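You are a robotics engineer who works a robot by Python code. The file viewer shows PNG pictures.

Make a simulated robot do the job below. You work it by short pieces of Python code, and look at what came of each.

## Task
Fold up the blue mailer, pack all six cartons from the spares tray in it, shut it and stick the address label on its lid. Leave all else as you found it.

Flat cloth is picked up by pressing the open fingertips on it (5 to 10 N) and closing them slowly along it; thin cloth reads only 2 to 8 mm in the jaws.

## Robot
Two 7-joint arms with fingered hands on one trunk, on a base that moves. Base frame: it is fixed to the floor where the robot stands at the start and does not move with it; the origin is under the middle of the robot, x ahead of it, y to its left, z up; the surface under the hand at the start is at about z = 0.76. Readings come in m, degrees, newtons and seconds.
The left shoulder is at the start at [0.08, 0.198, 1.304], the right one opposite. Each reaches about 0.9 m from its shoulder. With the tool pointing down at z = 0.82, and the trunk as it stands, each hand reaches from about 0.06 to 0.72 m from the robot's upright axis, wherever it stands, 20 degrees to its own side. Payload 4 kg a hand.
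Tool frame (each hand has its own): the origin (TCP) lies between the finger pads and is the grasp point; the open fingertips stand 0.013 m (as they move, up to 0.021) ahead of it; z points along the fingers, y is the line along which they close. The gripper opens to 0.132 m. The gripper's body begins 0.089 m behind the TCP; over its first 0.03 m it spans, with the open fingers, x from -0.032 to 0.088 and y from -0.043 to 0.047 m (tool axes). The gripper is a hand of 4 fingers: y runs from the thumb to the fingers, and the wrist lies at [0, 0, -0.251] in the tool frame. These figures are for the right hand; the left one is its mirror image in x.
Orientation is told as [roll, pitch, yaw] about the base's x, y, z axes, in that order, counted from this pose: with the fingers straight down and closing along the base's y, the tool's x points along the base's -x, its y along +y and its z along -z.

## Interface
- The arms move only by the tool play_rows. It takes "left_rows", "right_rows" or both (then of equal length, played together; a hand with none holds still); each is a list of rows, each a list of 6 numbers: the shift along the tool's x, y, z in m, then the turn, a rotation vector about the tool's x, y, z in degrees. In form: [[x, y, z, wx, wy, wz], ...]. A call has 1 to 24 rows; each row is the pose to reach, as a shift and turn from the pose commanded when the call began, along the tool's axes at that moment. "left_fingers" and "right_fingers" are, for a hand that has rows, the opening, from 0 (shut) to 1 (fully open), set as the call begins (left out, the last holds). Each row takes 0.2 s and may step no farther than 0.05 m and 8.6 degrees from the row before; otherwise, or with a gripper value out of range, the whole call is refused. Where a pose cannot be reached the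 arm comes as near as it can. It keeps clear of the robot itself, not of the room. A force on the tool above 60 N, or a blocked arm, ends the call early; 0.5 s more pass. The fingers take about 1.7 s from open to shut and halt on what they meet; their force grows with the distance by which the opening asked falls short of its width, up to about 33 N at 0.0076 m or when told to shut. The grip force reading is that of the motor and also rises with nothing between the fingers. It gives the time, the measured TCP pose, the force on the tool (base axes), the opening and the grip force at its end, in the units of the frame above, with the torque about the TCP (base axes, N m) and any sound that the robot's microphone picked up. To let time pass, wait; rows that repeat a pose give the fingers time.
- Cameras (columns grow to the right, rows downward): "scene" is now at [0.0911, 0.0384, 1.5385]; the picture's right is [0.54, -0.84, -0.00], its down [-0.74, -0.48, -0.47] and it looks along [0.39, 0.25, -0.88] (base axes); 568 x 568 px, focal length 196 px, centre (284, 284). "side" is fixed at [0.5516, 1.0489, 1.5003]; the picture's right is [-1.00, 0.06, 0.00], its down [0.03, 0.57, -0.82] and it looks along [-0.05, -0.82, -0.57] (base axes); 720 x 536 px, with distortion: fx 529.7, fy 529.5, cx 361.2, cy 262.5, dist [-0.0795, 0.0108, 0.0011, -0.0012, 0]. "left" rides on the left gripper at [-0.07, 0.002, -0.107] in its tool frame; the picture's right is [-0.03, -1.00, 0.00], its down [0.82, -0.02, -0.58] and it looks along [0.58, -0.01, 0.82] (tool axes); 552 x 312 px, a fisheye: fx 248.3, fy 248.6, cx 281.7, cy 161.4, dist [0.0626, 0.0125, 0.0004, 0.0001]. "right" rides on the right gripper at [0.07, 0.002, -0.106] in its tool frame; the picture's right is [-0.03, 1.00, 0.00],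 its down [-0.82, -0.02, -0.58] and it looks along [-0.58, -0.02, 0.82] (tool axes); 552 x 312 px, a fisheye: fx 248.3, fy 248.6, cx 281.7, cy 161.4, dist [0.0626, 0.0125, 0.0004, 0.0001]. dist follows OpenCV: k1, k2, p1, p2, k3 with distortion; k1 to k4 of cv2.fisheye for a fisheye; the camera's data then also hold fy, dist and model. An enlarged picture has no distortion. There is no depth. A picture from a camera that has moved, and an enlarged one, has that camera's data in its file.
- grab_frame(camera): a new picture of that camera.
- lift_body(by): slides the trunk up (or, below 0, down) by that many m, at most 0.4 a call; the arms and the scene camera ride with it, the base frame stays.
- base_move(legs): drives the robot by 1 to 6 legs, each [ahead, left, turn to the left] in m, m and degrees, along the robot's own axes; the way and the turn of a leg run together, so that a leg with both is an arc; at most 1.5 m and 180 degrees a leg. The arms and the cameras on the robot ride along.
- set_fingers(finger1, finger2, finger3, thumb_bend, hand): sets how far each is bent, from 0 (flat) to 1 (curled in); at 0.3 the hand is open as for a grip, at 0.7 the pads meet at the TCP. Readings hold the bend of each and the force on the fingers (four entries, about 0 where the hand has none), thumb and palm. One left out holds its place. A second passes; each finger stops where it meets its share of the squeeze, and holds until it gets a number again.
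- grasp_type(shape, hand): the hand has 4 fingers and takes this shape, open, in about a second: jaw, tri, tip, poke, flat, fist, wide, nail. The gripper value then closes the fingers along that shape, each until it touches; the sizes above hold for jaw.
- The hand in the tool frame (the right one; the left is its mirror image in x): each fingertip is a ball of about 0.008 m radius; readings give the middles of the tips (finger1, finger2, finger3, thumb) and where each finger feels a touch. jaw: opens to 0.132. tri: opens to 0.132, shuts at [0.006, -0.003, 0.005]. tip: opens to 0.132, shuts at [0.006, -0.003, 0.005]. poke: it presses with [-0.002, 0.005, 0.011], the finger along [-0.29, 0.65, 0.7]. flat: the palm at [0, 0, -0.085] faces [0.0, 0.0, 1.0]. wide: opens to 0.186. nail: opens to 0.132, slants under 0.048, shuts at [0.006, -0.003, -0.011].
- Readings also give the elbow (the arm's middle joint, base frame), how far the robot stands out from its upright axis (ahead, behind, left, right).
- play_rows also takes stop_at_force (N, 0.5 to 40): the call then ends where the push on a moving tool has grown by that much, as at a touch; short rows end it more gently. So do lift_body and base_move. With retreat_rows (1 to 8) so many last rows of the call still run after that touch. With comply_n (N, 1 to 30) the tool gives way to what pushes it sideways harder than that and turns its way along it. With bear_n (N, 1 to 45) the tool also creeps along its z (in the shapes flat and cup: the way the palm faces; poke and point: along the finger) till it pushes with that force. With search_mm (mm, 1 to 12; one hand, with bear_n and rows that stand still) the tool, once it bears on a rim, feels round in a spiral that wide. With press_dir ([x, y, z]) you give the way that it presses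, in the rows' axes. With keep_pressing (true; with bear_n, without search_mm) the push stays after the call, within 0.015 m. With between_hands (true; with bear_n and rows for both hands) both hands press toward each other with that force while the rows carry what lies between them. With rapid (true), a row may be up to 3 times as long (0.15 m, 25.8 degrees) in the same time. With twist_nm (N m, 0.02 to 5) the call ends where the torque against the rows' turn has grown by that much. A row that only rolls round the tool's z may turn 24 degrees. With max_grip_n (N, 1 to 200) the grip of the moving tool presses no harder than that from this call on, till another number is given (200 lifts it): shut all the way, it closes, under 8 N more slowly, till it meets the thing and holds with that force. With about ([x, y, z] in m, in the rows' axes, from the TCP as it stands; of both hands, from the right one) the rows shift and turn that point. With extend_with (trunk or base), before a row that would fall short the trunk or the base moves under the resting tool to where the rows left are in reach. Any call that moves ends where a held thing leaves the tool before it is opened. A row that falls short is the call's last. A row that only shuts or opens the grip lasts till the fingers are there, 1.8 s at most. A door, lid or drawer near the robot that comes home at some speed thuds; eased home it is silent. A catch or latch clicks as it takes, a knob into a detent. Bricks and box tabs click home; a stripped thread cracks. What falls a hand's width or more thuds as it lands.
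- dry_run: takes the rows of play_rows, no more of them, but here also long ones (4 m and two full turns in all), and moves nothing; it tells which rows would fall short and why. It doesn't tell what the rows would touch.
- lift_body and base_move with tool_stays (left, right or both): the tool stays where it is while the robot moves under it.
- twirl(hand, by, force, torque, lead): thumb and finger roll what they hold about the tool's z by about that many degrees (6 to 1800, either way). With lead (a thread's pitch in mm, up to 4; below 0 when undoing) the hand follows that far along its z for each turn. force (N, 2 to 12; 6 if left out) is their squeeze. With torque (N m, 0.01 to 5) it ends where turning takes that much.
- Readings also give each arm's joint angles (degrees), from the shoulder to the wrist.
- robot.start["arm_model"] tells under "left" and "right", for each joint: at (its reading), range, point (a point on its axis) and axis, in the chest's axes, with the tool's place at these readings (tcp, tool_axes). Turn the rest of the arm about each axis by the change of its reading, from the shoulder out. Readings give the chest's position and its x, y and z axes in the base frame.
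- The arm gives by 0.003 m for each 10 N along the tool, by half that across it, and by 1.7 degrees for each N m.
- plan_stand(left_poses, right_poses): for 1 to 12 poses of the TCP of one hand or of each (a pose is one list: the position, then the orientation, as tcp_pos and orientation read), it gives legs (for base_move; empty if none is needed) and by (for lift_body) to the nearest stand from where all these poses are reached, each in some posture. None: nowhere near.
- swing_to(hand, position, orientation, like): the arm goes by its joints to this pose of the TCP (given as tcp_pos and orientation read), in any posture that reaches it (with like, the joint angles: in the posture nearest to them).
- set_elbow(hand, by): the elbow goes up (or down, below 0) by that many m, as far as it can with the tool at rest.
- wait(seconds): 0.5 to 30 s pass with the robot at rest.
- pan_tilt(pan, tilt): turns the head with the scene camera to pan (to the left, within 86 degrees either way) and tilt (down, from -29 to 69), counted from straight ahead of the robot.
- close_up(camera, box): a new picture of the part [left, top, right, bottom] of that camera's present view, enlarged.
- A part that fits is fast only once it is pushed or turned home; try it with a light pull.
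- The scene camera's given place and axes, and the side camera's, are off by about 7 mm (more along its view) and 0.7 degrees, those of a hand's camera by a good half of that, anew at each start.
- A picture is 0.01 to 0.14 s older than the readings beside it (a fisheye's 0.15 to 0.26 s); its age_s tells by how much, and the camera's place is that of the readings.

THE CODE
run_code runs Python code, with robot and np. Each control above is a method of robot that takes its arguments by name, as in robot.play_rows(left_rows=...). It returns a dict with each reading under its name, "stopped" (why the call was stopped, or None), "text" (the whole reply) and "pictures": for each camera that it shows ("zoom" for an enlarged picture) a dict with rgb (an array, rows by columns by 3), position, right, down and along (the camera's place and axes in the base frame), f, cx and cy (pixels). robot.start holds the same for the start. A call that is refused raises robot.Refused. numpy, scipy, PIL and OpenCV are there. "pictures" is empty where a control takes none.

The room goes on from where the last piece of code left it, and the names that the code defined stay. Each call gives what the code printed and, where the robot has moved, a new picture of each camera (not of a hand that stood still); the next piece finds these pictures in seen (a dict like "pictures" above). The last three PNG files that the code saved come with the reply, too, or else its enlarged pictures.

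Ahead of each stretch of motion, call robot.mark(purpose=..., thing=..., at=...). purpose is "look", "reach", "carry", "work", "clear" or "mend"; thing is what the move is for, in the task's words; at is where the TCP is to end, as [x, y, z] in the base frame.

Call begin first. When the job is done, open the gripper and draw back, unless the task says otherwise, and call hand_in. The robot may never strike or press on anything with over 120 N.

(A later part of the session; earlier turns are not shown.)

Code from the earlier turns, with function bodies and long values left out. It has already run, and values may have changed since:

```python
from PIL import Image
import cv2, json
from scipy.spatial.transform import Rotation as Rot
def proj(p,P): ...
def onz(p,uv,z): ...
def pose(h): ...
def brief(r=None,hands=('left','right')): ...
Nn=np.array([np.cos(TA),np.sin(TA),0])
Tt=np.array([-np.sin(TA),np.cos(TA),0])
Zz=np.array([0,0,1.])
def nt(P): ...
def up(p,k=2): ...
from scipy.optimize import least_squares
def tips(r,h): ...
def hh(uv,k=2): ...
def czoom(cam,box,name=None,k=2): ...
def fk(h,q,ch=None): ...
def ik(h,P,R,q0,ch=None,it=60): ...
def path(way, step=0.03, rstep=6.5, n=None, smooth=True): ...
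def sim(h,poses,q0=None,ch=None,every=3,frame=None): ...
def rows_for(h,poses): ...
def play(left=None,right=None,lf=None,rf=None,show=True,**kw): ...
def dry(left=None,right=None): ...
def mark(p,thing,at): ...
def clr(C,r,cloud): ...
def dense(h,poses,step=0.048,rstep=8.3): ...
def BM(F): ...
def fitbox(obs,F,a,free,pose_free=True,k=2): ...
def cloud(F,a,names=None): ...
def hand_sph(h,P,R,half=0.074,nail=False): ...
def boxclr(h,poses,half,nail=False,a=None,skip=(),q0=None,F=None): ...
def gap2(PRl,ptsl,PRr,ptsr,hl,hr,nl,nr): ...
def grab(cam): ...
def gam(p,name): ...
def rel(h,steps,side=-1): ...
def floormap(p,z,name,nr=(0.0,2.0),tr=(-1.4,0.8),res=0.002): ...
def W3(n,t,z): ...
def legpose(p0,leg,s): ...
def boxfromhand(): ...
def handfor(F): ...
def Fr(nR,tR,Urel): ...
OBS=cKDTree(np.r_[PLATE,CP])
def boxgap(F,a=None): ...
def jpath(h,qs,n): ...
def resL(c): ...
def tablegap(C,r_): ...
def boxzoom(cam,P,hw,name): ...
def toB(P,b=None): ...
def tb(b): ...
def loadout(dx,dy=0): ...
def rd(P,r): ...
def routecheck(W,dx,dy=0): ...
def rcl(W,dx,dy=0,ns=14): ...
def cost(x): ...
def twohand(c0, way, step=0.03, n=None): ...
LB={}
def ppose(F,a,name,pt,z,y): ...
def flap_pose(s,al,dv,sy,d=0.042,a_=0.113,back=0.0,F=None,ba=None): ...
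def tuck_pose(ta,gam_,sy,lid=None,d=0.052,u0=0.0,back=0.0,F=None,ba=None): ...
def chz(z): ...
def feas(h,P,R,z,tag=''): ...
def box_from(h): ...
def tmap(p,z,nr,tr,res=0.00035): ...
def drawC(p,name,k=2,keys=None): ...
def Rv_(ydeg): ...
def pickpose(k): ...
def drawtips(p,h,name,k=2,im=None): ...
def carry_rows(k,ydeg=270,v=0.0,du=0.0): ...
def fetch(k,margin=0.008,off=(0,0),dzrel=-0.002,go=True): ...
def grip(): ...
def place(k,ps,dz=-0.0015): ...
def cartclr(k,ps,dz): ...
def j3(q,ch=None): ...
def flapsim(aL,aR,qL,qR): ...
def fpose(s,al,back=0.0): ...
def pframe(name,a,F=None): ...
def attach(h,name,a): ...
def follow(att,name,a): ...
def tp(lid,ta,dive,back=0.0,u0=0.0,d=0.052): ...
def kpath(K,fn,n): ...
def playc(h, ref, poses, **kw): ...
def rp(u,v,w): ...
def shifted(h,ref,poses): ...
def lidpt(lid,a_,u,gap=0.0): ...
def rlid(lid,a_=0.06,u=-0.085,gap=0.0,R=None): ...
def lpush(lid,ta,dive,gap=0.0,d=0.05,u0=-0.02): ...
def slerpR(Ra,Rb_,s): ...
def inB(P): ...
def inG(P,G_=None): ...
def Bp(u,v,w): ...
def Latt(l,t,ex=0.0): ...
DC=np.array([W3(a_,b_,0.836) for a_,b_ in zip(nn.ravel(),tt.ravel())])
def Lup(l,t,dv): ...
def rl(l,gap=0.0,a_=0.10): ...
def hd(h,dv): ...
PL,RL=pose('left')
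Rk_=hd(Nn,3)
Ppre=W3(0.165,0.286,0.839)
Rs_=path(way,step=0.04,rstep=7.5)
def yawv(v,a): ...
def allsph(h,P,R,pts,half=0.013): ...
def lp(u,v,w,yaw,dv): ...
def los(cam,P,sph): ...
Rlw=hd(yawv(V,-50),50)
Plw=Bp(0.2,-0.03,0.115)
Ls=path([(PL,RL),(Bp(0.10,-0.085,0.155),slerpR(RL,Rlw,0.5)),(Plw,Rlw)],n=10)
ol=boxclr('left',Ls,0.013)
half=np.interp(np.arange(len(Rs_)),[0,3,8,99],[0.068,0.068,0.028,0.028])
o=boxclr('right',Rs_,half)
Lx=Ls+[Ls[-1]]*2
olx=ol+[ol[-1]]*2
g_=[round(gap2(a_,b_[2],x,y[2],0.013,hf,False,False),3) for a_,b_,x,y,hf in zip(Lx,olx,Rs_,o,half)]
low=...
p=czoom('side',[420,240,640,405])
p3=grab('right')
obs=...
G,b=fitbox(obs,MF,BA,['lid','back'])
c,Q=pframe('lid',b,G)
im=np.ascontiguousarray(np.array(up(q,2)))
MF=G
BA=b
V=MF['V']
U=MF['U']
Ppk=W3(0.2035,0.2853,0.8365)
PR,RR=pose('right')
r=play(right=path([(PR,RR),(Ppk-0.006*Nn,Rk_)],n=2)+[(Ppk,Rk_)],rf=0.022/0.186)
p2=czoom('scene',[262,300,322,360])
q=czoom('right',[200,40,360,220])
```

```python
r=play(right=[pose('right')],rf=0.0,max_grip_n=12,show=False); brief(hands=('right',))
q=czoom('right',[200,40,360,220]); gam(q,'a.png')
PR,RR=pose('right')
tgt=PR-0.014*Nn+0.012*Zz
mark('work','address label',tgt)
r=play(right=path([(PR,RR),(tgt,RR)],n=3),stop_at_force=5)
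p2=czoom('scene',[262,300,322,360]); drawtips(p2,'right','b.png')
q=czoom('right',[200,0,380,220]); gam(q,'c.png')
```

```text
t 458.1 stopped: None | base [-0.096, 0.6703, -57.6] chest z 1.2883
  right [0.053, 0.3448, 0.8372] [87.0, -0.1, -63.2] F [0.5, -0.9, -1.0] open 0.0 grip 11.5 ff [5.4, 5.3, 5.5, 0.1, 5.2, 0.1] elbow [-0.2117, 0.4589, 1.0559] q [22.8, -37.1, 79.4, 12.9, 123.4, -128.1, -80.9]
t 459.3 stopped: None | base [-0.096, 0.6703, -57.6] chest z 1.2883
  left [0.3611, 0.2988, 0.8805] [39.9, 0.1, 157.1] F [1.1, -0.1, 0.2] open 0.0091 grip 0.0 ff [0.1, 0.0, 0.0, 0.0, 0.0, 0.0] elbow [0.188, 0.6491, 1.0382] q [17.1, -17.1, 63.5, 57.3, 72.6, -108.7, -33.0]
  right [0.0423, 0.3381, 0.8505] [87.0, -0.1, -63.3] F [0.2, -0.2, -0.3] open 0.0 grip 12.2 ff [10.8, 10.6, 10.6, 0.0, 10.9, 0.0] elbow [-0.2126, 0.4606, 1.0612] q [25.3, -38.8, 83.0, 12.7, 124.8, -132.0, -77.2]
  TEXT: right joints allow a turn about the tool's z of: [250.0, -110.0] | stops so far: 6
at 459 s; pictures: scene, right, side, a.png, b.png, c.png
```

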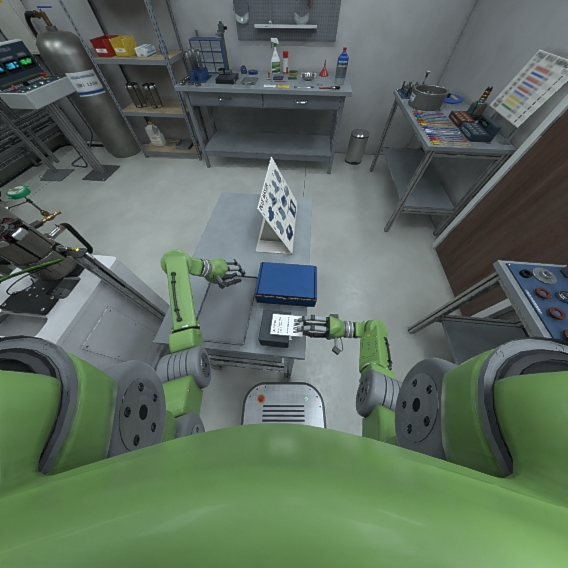

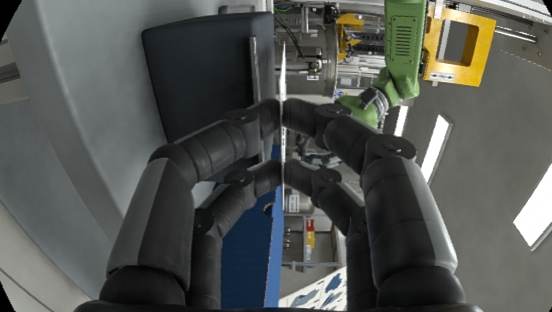

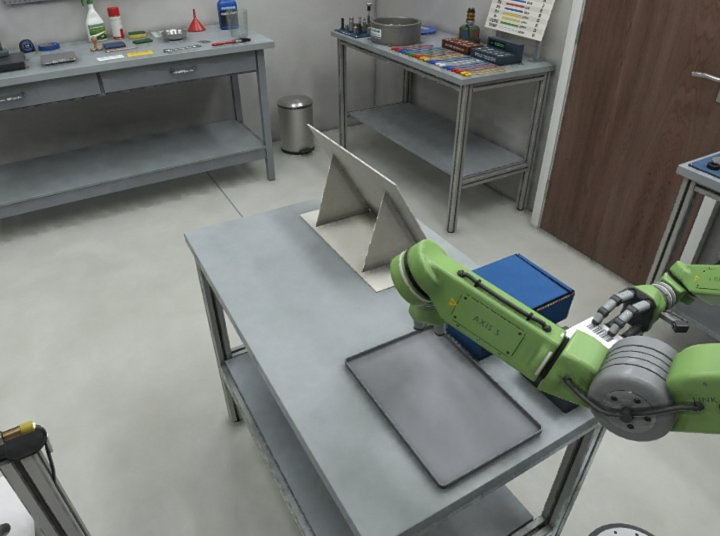

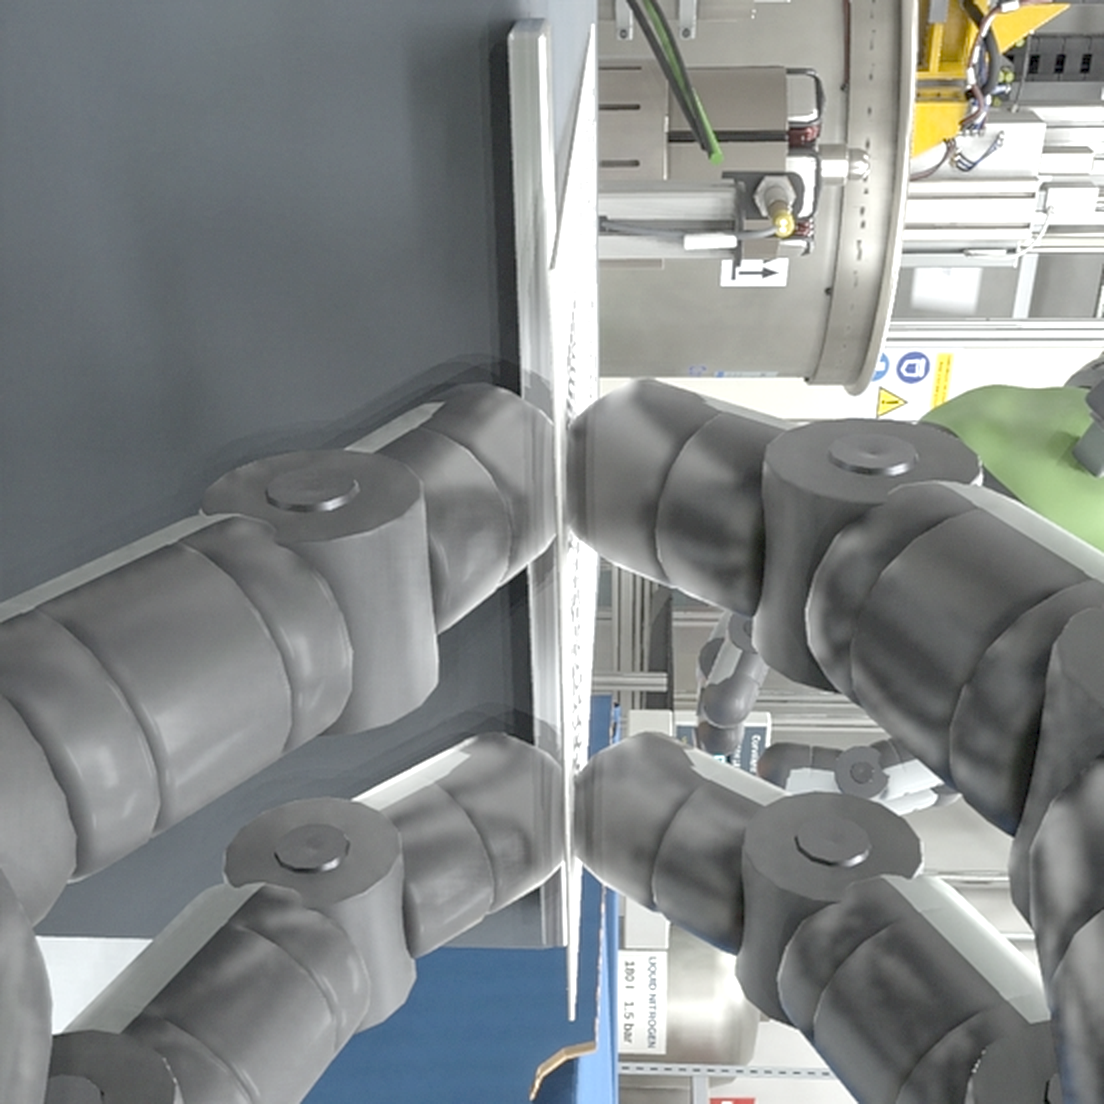

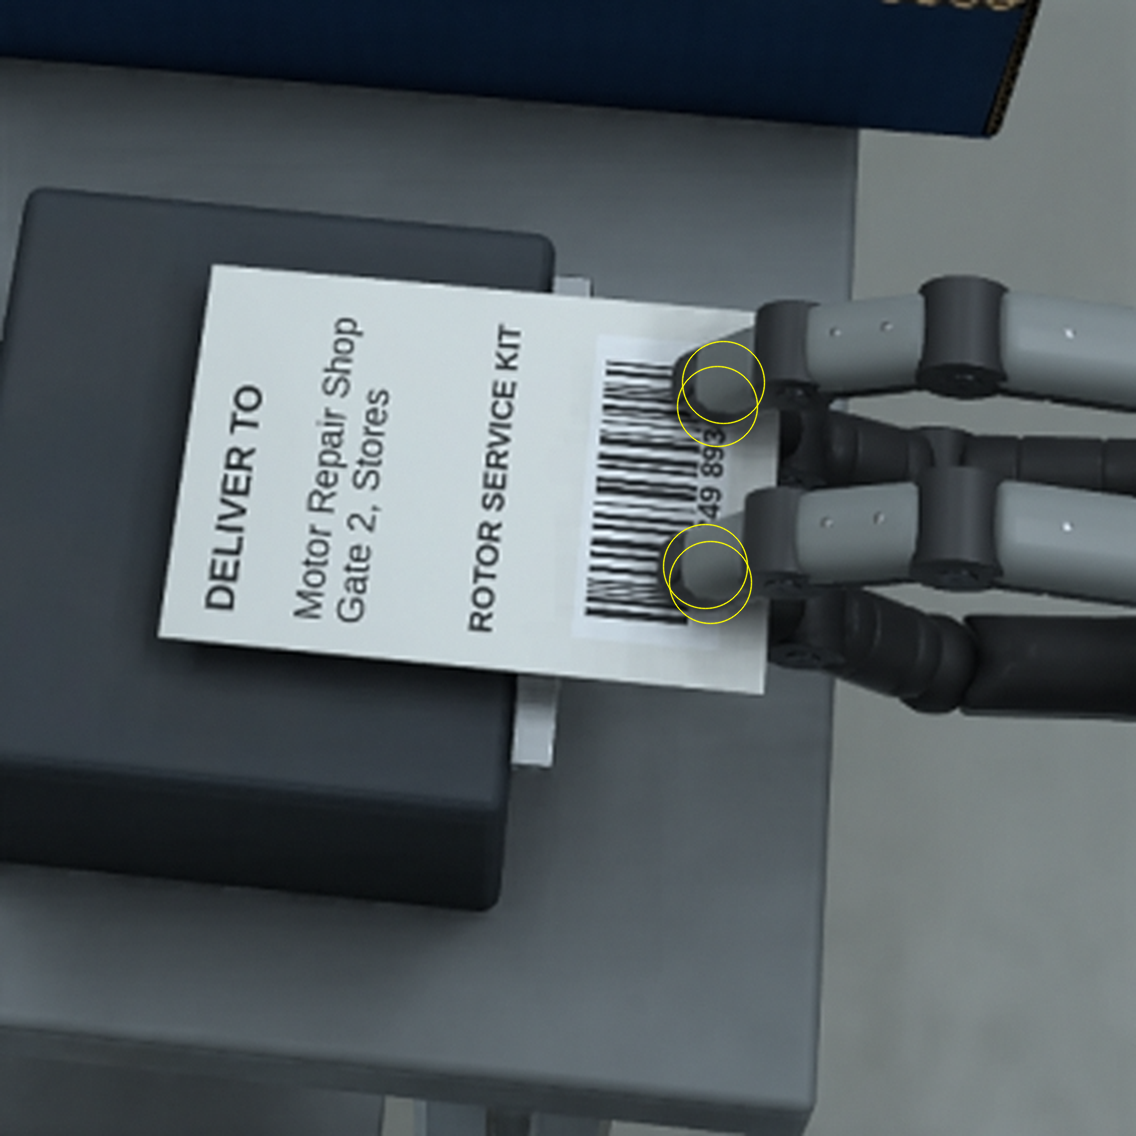

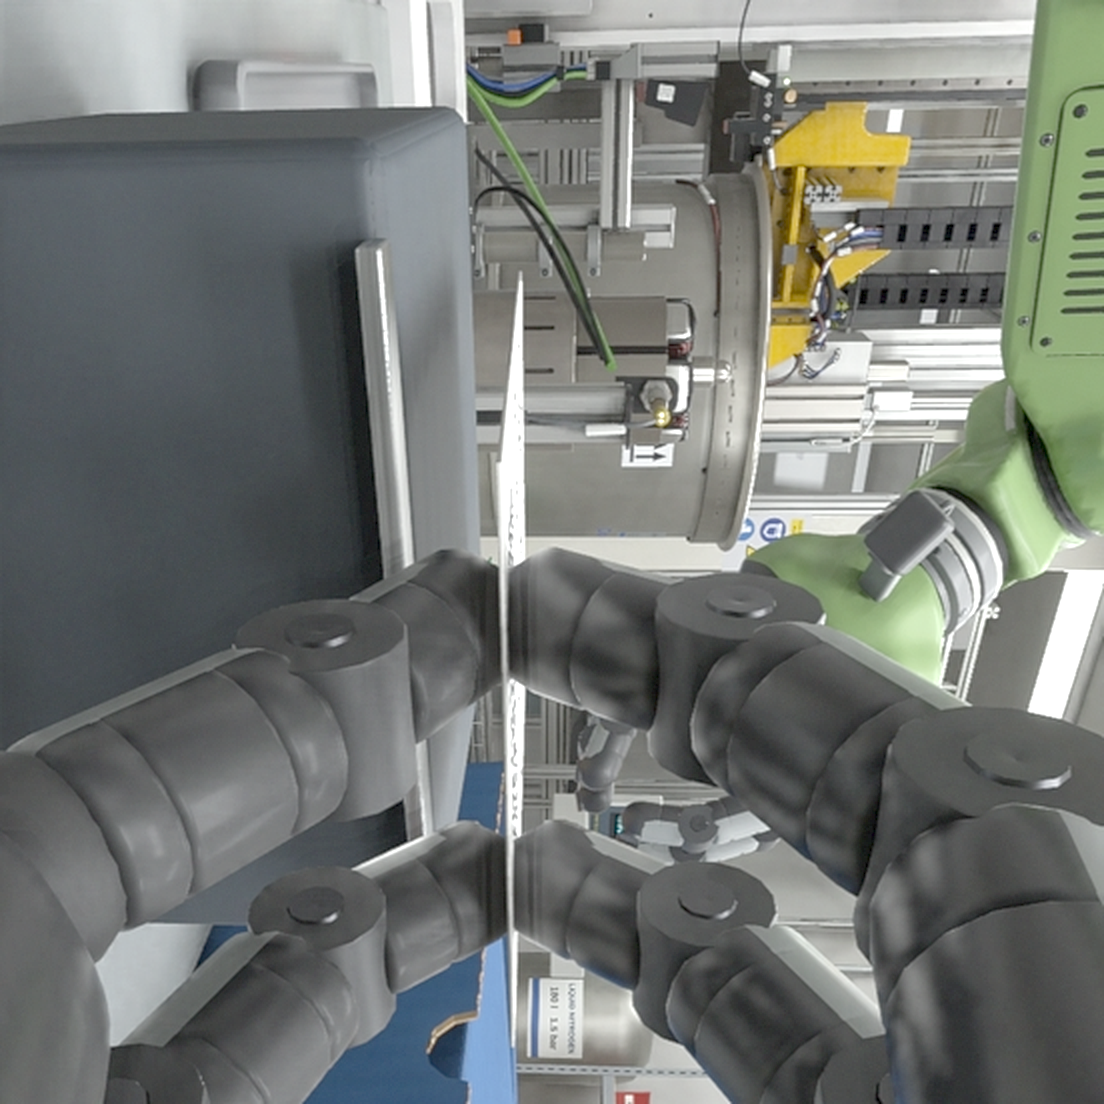

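```python
PR,RR=pose('right')
ob=[(p2,(159,637),(0.038,0.1145)),(p2,(212,265),(-0.038,0.1145)),(p2,(763,693),(0.038,0.0))]
def labpts(x,pts,P,R):
    # x: dx,dz,yaw,pitch ; label coords (across, along from the held end)
    Rl=Rot.from_euler('yx',[x[2],-x[3]],degrees=True).as_matrix()
    pts=np.atleast_2d(pts); loc=np.c_[pts[:,0],np.zeros(len(pts)),pts[:,1]-0.012]@Rl.T+np.array([x[0],0,0.005+x[1]])
    return P+loc@R.T
def res(x): return np.r_[np.concatenate([(proj(o_[0],labpts(x,o_[2],PR,RR))[0]-np.array(hh(o_[1],2))) for o_ in ob]),(x[3]-1.5)*0.5]
s=least_squares(res,[0,0,0,1.5]); LX=s.x; print(LX,np.round(s.fun,1))
LC=np.array([(0.038,0.1145),(-0.038,0.1145),(-0.038,0),(0.038,0)])
print(inG(labpts(LX,LC,PR,RR)))
k0=inG(PR)[0]; print(k0, 'heading', np.degrees(np.arctan2(RR[:,2]@V,RR[:,2]@U)))
def lp(u,v,w,yaw,dv): return (Bp(u,v,w),hd(yawv(U,-yaw),dv))
KL=[(k0[0],k0[1],k0[2],0.6,3),(-0.068,-0.17,0.112,1,6),(-0.066,-0.11,0.15,9,20),(-0.05,-0.04,0.178,35,36),(-0.027,-0.035,0.175,68,36),(-0.015,-0.043,0.145,90,28)]
Rc_,ks=kpath(KL,lp,18)
o2=boxclr('right',Rc_,0.008)
cl=np.concatenate(list(cloud(MF,BA).values())+[DC])
gl=np.array([(a_,b_) for a_ in np.linspace(-.038,.038,5) for b_ in np.linspace(0,.1145,7)])
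SL=allsph('left',*pose('left'),fk('left',np.array(r['left_joint angles']))[2])
for x,y in zip(Rc_,o2):
    Lp=labpts(LX,gl,*x); print(np.round(y[0]).astype(int),'label low w %.3f'%(Lp[:,2].min()-0.7635),'clr %.3f'%clr(Lp,np.zeros(len(Lp)),cl),'left %.3f'%clr(*SL,Lp))
dry(right=Rc_+[lp(-0.015,-0.04,0.105,90,27)])
```

```text
[ 0.00142155 -0.0010341  -0.14847425  0.98403562] [-0.5 -0.3  0.   0.3  0.5 -0.  -0.3]
[[ 0.0408 -0.2438  0.0831]
 [ 0.0397 -0.1678  0.0833]
 [-0.0748 -0.1696  0.0873]
 [-0.0736 -0.2456  0.0871]]
[-0.0662 -0.206   0.087 ] heading 0.7275678046197502
front69 front54 front41 front38 front45 AR55 BR67 BR78 BR86 front87 front87 front86 front86 front85 front83 front75 front62 front47 | q [-41 -51  82  60 -36 -62  81] err 0.000
[  24  -37   84   13  124 -130  -75] label low w 0.094 clr 0.022 left 0.177
[  23  -36   86   14  122 -127  -73] label low w 0.103 clr 0.031 left 0.165
[  21  -38   89   16  118 -123  -72] label low w 0.109 clr 0.037 left 0.154
[  20  -41   94   20  112 -116  -70] label low w 0.113 clr 0.039 left 0.147
[  18  -44   95   28  106 -110  -66] label low w 0.115 clr 0.042 left 0.144
[  16  -46   95   35   99 -104  -62] label low w 0.116 clr 0.042 left 0.144
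[ 13 -48  95  42  91 -97 -56] label low w 0.116 clr 0.043 left 0.138
[  9 -49  95  48  81 -90 -49] label low w 0.117 clr 0.046 left 0.130
[  6 -51  95  53  72 -83 -42] label low w 0.117 clr 0.045 left 0.126
[  2 -55  95  57  65 -75 -37] label low w 0.117 clr 0.045 left 0.125
[ -2 -59  95  61  56 -66 -31] label low w 0.117 clr 0.044 left 0.125
[ -7 -62  95  64  45 -58 -21] label low w 0.116 clr 0.044 left 0.127
[-13 -64  95  66  31 -52  -7] label low w 0.115 clr 0.043 left 0.131
[-19 -65  95  66  15 -49  10] label low w 0.114 clr 0.042 left 0.137
[-24 -64  95  65   1 -50  28] label low w 0.113 clr 0.040 left 0.142
[-30 -61  92  64 -13 -52  46] label low w 0.109 clr 0.036 left 0.145
[-36 -57  87  63 -26 -55  65] label low w 0.103 clr 0.031 left 0.146
[-41 -51  82  60 -36 -62  81] label low w 0.097 clr 0.024 left 0.146
every row is in reach
right fingertips at the last pose, as now bent (base frame): [[0.183, 0.218, 0.872], [0.151, 0.202, 0.872], [0.149, 0.206, 0.863], [0.181, 0.223, 0.863]]
at 459 s; pictures: scene, side
```

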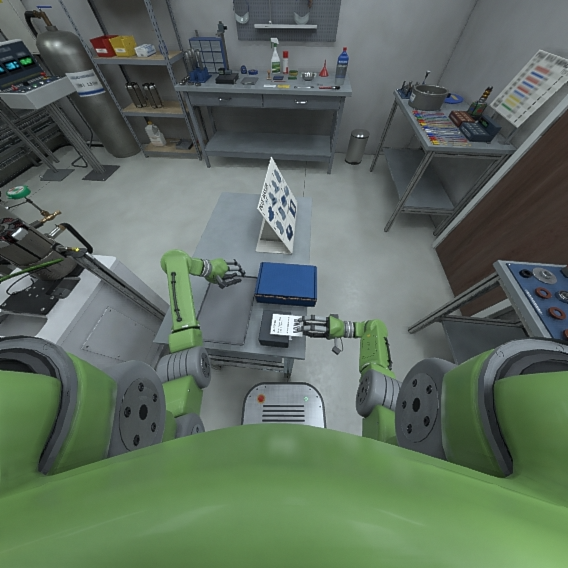

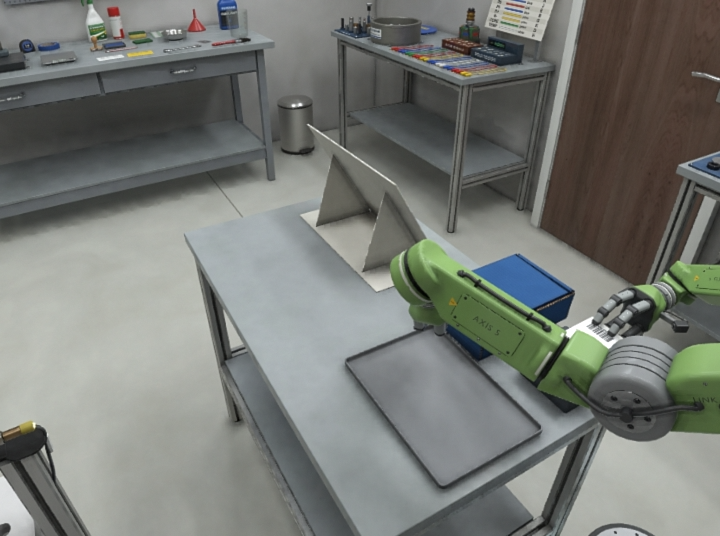

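```python
KL=[(k0[0],k0[1],k0[2],0.6,3),(-0.068,-0.155,0.115,0.6,8),(-0.072,-0.075,0.15,6,22),(-0.065,0.005,0.185,32,42),(-0.035,-0.005,0.185,66,42),(-0.015,-0.04,0.145,90,28)]
Rc_,ks=kpath(KL,lp,19)
o2=boxclr('right',Rc_,0.008)
for x,y in zip(Rc_,o2):
    Lp=labpts(LX,gl,*x); print(np.round(y[0]).astype(int),'label low w %.3f'%(Lp[:,2].min()-0.7635),'clr %.3f'%clr(Lp,np.zeros(len(Lp)),cl),'left %.3f'%clr(*SL,Lp),'card %.3f'%clr(Lp,np.zeros(len(Lp)),OBS.data))
dry(right=Rc_+[lp(-0.015,-0.04,0.105,90,27)])
```

```text
front67 front48 front30 front24 AR33 BR45 BR60 AR75 BR89 lid96 lid96 lid96 lid97 lid97 lid97 lid95 front85 front67 front47 | q [-41 -49  79  62 -35 -62  80] err 0.000
[  23  -37   84   13  123 -129  -76] label low w 0.092 clr 0.020 left 0.176 card 0.355
[  22  -35   85   14  121 -127  -73] label low w 0.099 clr 0.027 left 0.163 card 0.334
[  21  -33   86   14  118 -124  -71] label low w 0.105 clr 0.032 left 0.152 card 0.311
[  20  -31   88   16  114 -121  -69] label low w 0.108 clr 0.036 left 0.145 card 0.287
[  19  -30   89   17  109 -117  -67] label low w 0.110 clr 0.037 left 0.143 card 0.261
[  17  -30   91   19  104 -112  -65] label low w 0.112 clr 0.038 left 0.145 card 0.237
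[  15  -30   94   21   97 -107  -61] label low w 0.113 clr 0.041 left 0.146 card 0.211
[  12  -31   95   26   88 -101  -54] label low w 0.114 clr 0.042 left 0.143 card 0.182
[  9 -31  95  32  78 -96 -45] label low w 0.114 clr 0.042 left 0.145 card 0.158
[  6 -33  95  37  70 -91 -37] label low w 0.115 clr 0.041 left 0.150 card 0.144
[  4 -38  95  44  64 -85 -31] label low w 0.115 clr 0.041 left 0.152 card 0.140
[  0 -43  95  50  56 -78 -24] label low w 0.115 clr 0.041 left 0.153 card 0.138
[ -4 -47  95  55  45 -72 -15] label low w 0.115 clr 0.041 left 0.153 card 0.138
[-10 -51  95  58  34 -66  -3] label low w 0.115 clr 0.041 left 0.155 card 0.140
[-15 -52  95  59  22 -64  11] label low w 0.115 clr 0.041 left 0.157 card 0.144
[-21 -53  95  60  10 -62  26] label low w 0.114 clr 0.040 left 0.157 card 0.147
[-27 -54  92  62  -4 -59  41] label low w 0.109 clr 0.036 left 0.154 card 0.149
[-34 -53  86  63 -21 -58  60] label low w 0.103 clr 0.030 left 0.150 card 0.151
[-41 -49  79  62 -35 -62  80] label low w 0.097 clr 0.024 left 0.146 card 0.153
every row is in reach
right fingertips at the last pose, as now bent (base frame): [[0.183, 0.218, 0.872], [0.151, 0.202, 0.872], [0.149, 0.206, 0.863], [0.181, 0.223, 0.863]]
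at 459 s; pictures: scene, side
```

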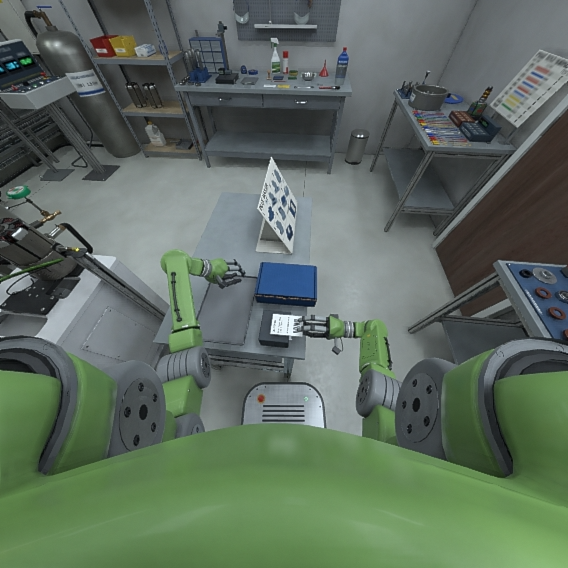

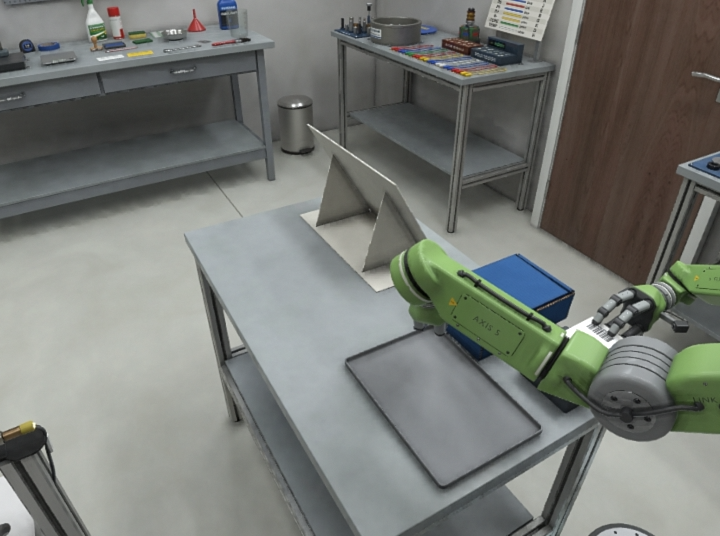

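```python
KL[-1]=(-0.016,-0.035,0.142,90,27)
Rc_,ks=kpath(KL,lp,20)
mark('carry','address label',Rc_[-1][0])
r=play(right=dense('right',Rc_))
PR,RR=pose('right'); print(inG(PR),inG(labpts(LX,LC,PR,RR)))
def drawlab(p,pts,name,k=2):
    im=np.ascontiguousarray(np.array(up(p,k))); uv=(proj(p,pts)+.5)*k-.5
    cv2.polylines(im,[np.round(uv*8).astype(np.int32)],True,(255,60,0),1,cv2.LINE_AA,3); Image.fromarray(im).save(name)
p2=czoom('scene',[245,240,335,330]); drawlab(p2,labpts(LX,LC,PR,RR),'b.png')
p=czoom('side',[450,220,610,340]); drawlab(p,labpts(LX,LC,PR,RR),'a.png')
q=czoom('right',[160,0,400,240]); gam(q,'c.png')
```

```text
t 463.9 stopped: None | base [-0.096, 0.6703, -57.6] chest z 1.2883
  left [0.3613, 0.2989, 0.8805] [39.9, 0.1, 157.1] F [-1.0, 0.8, -0.1] open 0.0091 grip 0.1 ff [0.1, 0.0, 0.0, 0.0, 0.1, 0.0] elbow [0.188, 0.6491, 1.0382] q [17.1, -17.1, 63.5, 57.3, 72.5, -108.7, -33.0]
  right [0.1639, 0.2105, 0.9055] [63.1, 0.0, -152.6] F [1.5, -0.1, -0.9] open 0.0 grip 12.5 ff [9.6, 9.3, 9.4, 0.1, 9.8, 0.1] elbow [-0.2328, 0.5059, 1.0492] q [-40.3, -50.0, 78.7, 62.5, -37.4, -60.7, 80.9]
  TEXT: right joints allow a turn about the tool's z of: [100.0, -260.0] | stops so far: 6
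[[-0.017  -0.0368  0.142 ]] [[ 0.0221  0.0591  0.0954]
 [-0.0539  0.0589  0.0955]
 [-0.0535 -0.0441  0.1455]
 [ 0.0225 -0.0439  0.1454]]
at 464 s; pictures: scene, right, side, b.png, a.png, c.png
```

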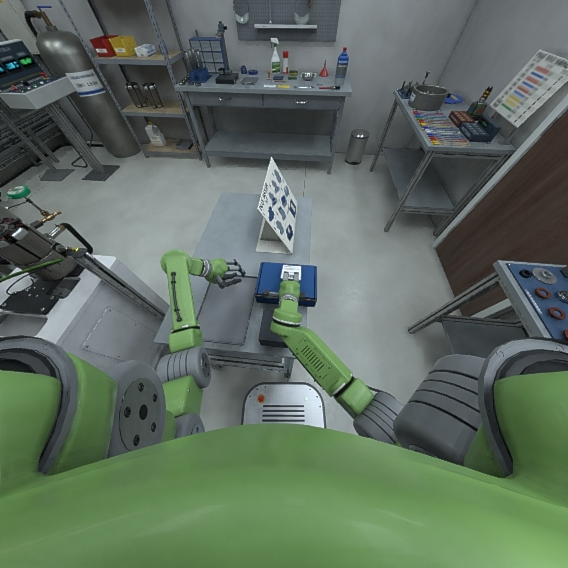

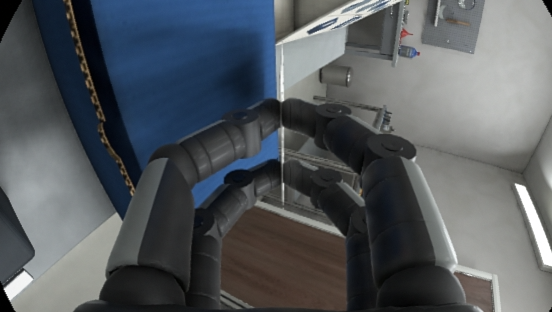

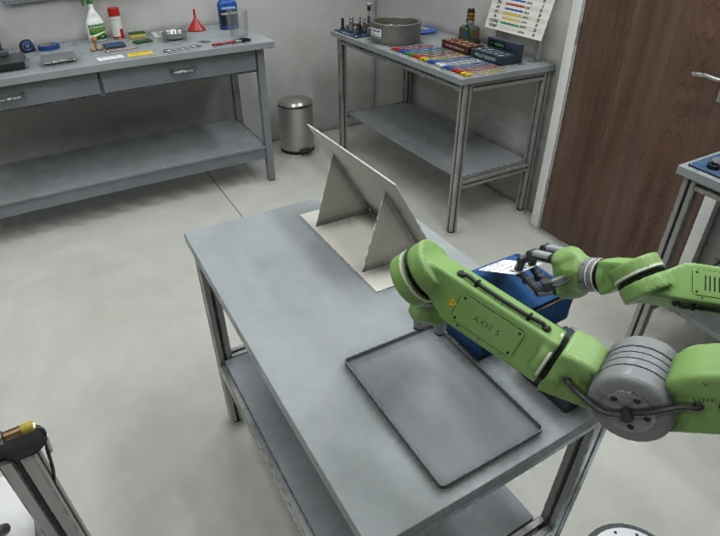

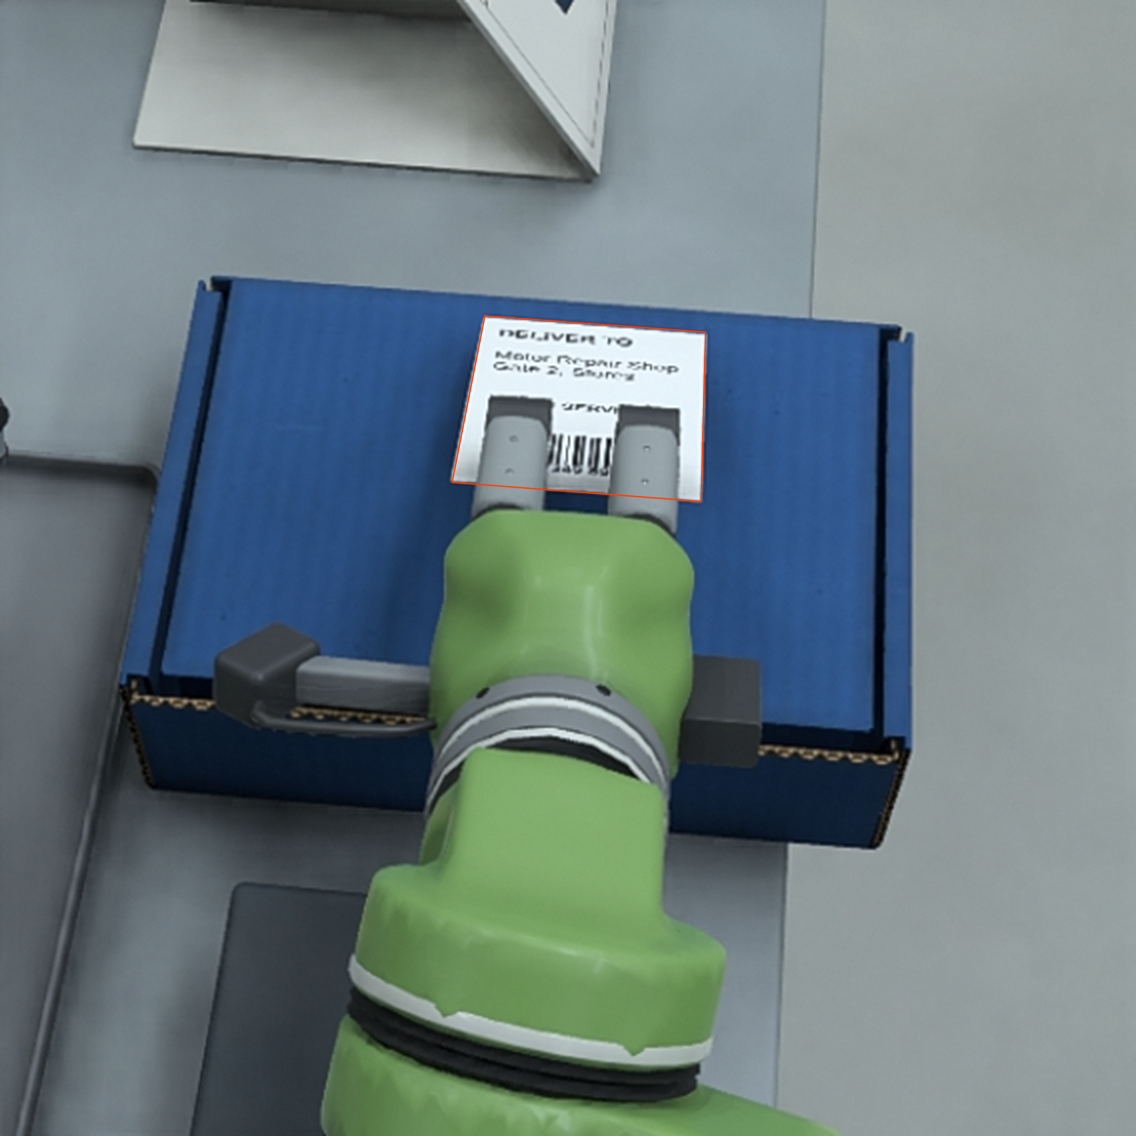

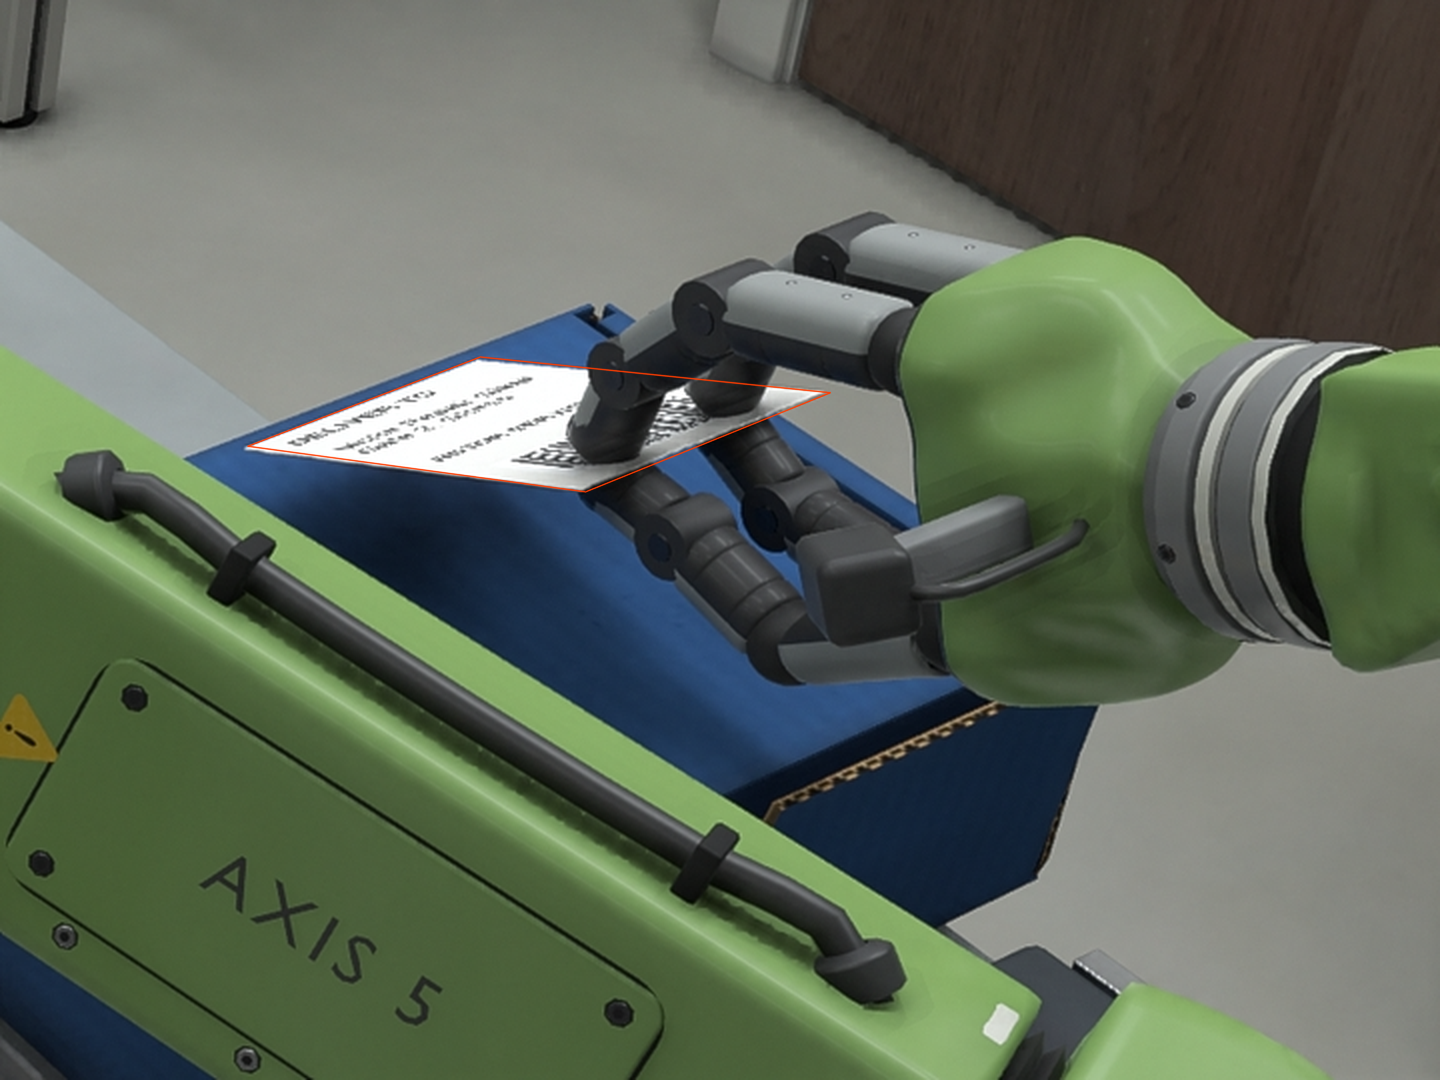

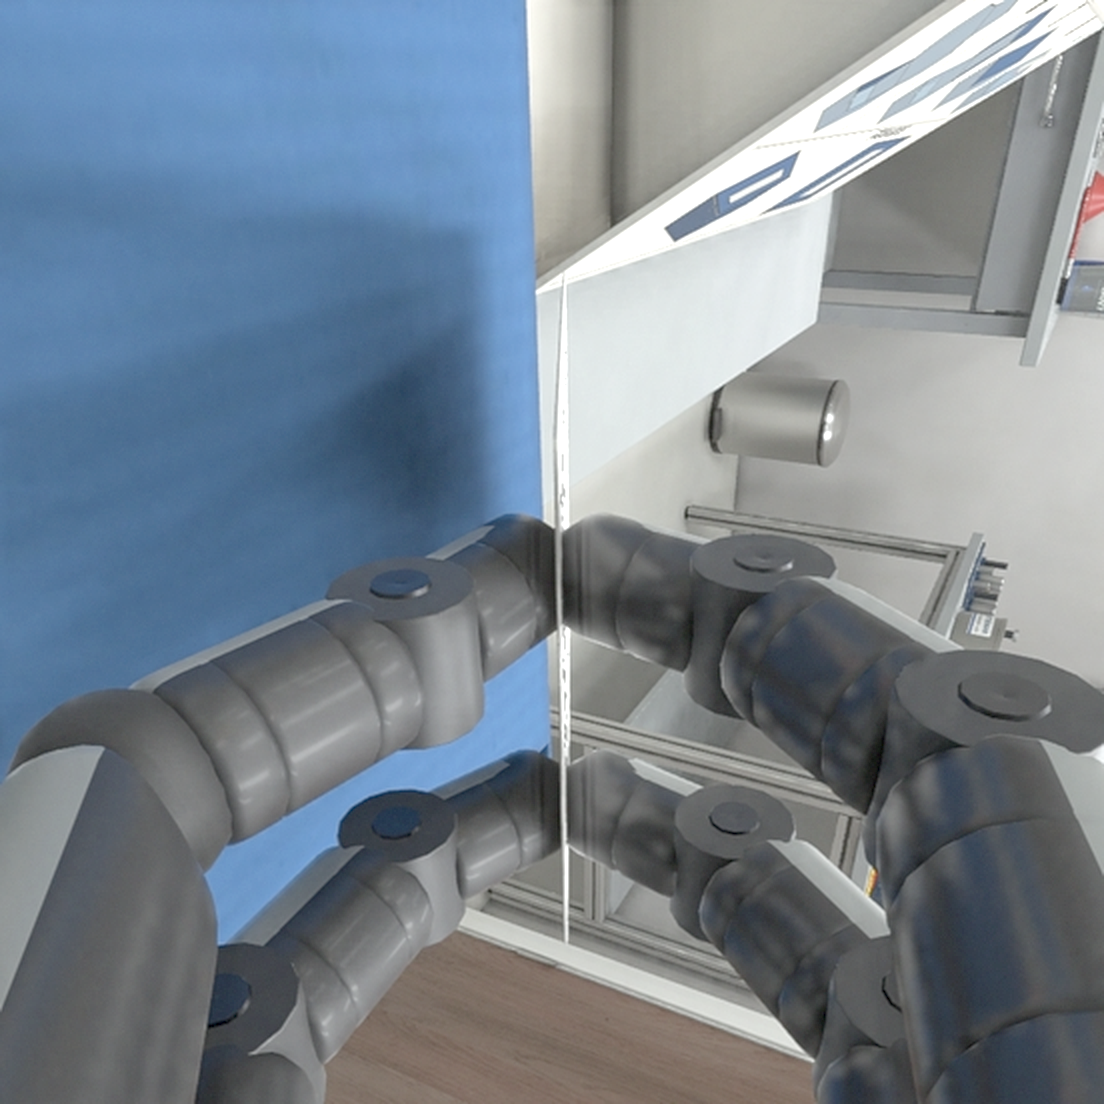

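```python
def rlab(al,dv,hf=0.0):
    a=np.radians(al); pin=Bp(-0.0172,0.060-0.1025*np.cos(a),0.0745+hf+0.1025*np.sin(a)); R=hd(V,dv); return (pin-0.004*R[:,2],R)
Rl_=[rlab(26,27,0.012),rlab(25,26,0.003),rlab(22.5,26,0),rlab(20,26),rlab(18,26)]
o2=boxclr('right',Rl_,0.008); print([round(clr(*hand_sph('right',*x,0.012),DC),3) for x in Rl_]); boxclr('right',Rl_[-1:],0.012)
PL,RL=pose('left'); print(np.round(r['left_fingertips'],4), inG(tips(r,'left')))
Rlp=hd(yawv(V,-50),55); 
for sgn in(1,-1):
    R_=Rot.from_rotvec(sgn*np.radians(8)*np.r_[Rlp[:2,2]/np.linalg.norm(Rlp[:2,2]),0]).as_matrix()@Rlp
    T_=np.array(r['left_fingertips'])@R_.T@BM(MF); print(sgn,np.round(T_,4))
```

```text
front34 front23 front16 front12 front9 | q [-41 -46  73  59 -43 -58  87] err 0.000
[np.float64(0.06), np.float64(0.049), np.float64(0.042), np.float64(0.038), np.float64(0.035)]
front8 | q [-41 -46  73  59 -43 -58  87] err 0.000
[[-0.0182  0.0142  0.0055]
 [ 0.0181  0.0133  0.0063]
 [ 0.0182 -0.0135  0.0045]
 [-0.0186 -0.0132  0.0054]] [[ 0.1762 -0.0291  0.1219]
 [ 0.1995 -0.0013  0.1207]
 [ 0.2163 -0.0151  0.1049]
 [ 0.1922 -0.0429  0.1044]]
1 [[-0.0232 -0.0047  0.0011]
 [ 0.0002  0.0228  0.005 ]
 [ 0.0191  0.0096 -0.0088]
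 [-0.0049 -0.0178 -0.0145]]
-1 [[-0.0226 -0.0039  0.0061]
 [ 0.0006  0.0233 -0.0001]
 [ 0.0171  0.0071 -0.0139]
 [-0.007  -0.0203 -0.0093]]
at 464 s; pictures: none, as the robot has not moved
```

```python
Rlp=Rot.from_rotvec(np.radians(8)*np.r_[Rlp[:2,2]/np.linalg.norm(Rlp[:2,2]),0]).as_matrix()@Rlp
th=np.array([-0.0184,-0.0132,0.0052])
def lth(u,v,w): return (Bp(u,v,w)-Rlp@th,Rlp)
Ls=path([(PL,RL),lth(0.11,0.01,0.125),lth(0.015,0.048,0.118),lth(-0.016,0.050,0.104)],n=8)
Rl8=path([pose('right')]+Rl_,n=8)
ol=boxclr('left',Ls+[lth(-0.016,0.050,0.0825)],0.013); o2=sim('right',Rl8,every=0)
g_=[round(gap2(a_,b_[2],x,y[2],0.013,0.008,False,False),3) for a_,b_,x,y in zip(Ls,ol,Rl8,o2)]; print(g_)
d_=robot.dry_run(left_rows=rows_for('left',Ls),right_rows=rows_for('right',Rl8)); print(d_['text'][:300])
assert min(g_)>0.035 and 'every row' in d_['text']
mark('carry','address label',Rl8[-1][0])
r=play(left=dense('left',Ls) if len(dense('left',Ls))==8 else Ls,right=Rl8,max_grip_n=4)
PR,RR=pose('right'); print(inG(PR),inG(tips(r,'left')))
def labflat(al,u0=-0.016,vf=0.060,w0=0.0745):
    a=np.radians(al); return np.array([Bp(u0+x,vf-s*np.cos(a),w0+s*np.sin(a)) for x,s in((.038,0),(-.038,0),(-.038,.1145),(.038,.1145))])
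p2=czoom('scene',[245,240,335,330]); drawlab(p2,labflat(18),'b.png')
q=czoom('right',[160,0,400,240]); drawlab(q,labflat(18),'c.png')
q=grab('left'); drawlab(q,labflat(18),'a.png')
```

```text
BL51 BL43 BL42 lid46 lid44 lid41 lid37 lid24 lid2 | q [-16   1  51  49  40 -81 -20] err 0.000
[np.float64(0.091), np.float64(0.071), np.float64(0.057), np.float64(0.053), np.float64(0.051), np.float64(0.035), np.float64(0.028), np.float64(0.023)]
every row is in reach
left fingertips at the last pose, as now bent (base frame): [[0.194, 0.115, 0.881], [0.228, 0.103, 0.886], [0.238, 0.122, 0.872], [0.204, 0.136, 0.867]]
right fingertips at the last pose, as now bent (base frame): [[0.182, 0.218, 0.875], [0.15, 0.201, 0.875], [0.148, 0.205, 0.8
Traceback (most recent call last):
  File "code282", line 10, in <module>
    assert min(g_)>0.035 and 'every row' in d_['text']
           ^^^^^^^^^^^^^^^^^^^^^^^^^^^^^^^^^^^^^^^^^^^
AssertionError
at 464 s; pictures: scene, side
```

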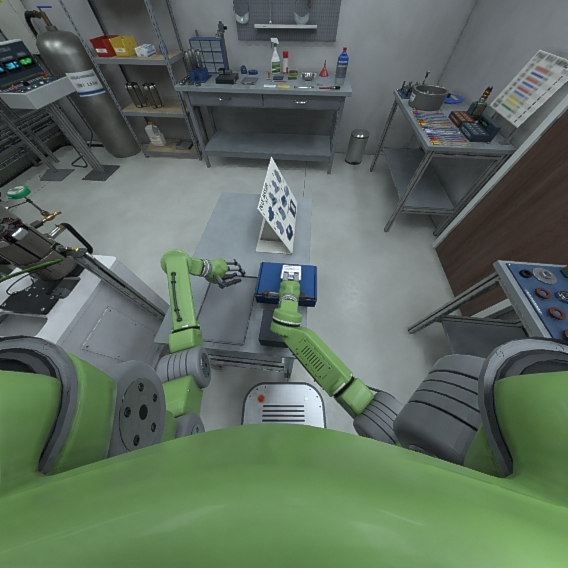

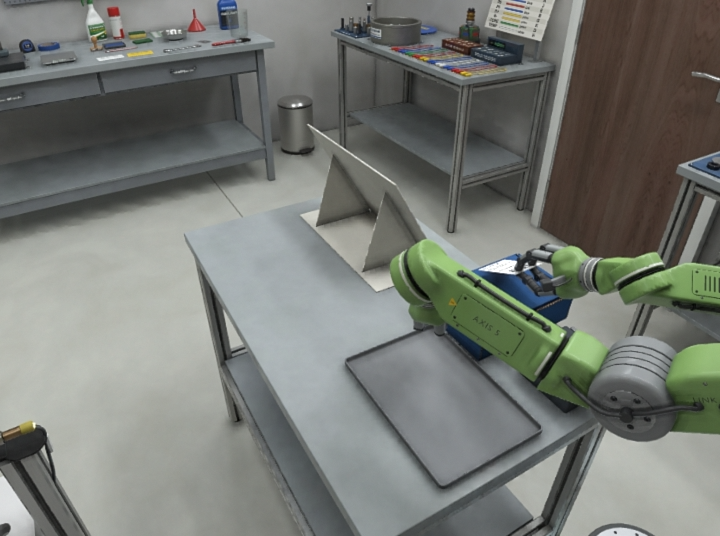

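```python
def mkR(yaw,dv,roll):
    R=hd(yawv(V,-yaw),dv); return Rot.from_rotvec(np.radians(roll)*np.r_[R[:2,2]/np.linalg.norm(R[:2,2]),0]).as_matrix()@R
Rr2=hd(V,52); Pr2=Bp(-0.016,-0.02,0.081)-Rr2@np.array([0,-0.008,0.005]); q2_=ik('right',Pr2,Rr2,o2[-1][0])[0]; pr2=fk('right',q2_)[2]; print(np.round(q2_))
for yaw in(60,75,90,100):
  for dv in(40,50):
    R_=mkR(yaw,dv,8); P_=Bp(-0.016,0.05,0.0855)-R_@th; q,e=ik('left',P_,R_,ol[-1][0]); pts=fk('left',q)[2]
    print(yaw,dv,np.round(q),'e %.3f'%e,'gap %.3f %.3f'%(gap2((P_,R_),pts,Rl8[-1],o2[-1][2],0.013,0.012,False,False),gap2((P_,R_),pts,(Pr2,Rr2),pr2,0.013,0.008,False,False)), 'lid %.3f'%np.sort((lambda S:S[0][:,2]-S[1]-0.7635-0.0755)(hand_sph('left',P_,R_,0.013)))[3])
```

```text
[-30. -35.  86.  42.  -3. -73.  61.]
60 40 [ -8.   1.  45.  51.  62. -77. -46.] e 0.000 gap -0.004 -0.001 lid 0.005
60 50 [-12.   3.  48.  48.  52. -82. -35.] e 0.000 gap -0.003 -0.016 lid 0.007
75 40 [ -6.  13.  39.  40.  74. -89. -58.] e 0.000 gap 0.024 0.019 lid 0.005
75 50 [ -9.  13.  43.  40.  63. -91. -49.] e 0.000 gap 0.015 0.004 lid 0.007
90 40 [ -5.  30.  29.  27.  81. -99. -70.] e 0.000 gap 0.050 0.035 lid 0.005
90 50 [ -8.  26.  35.  30.  70. -99. -62.] e 0.000 gap 0.039 0.025 lid 0.007
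100 40 [  -5.   48.   13.   17.   83. -102.  -80.] e 0.000 gap 0.059 0.036 lid 0.005
100 50 [  -8.   37.   26.   23.   73. -103.  -71.] e 0.000 gap 0.055 0.033 lid 0.007
at 464 s; pictures: none, as the robot has not moved
```

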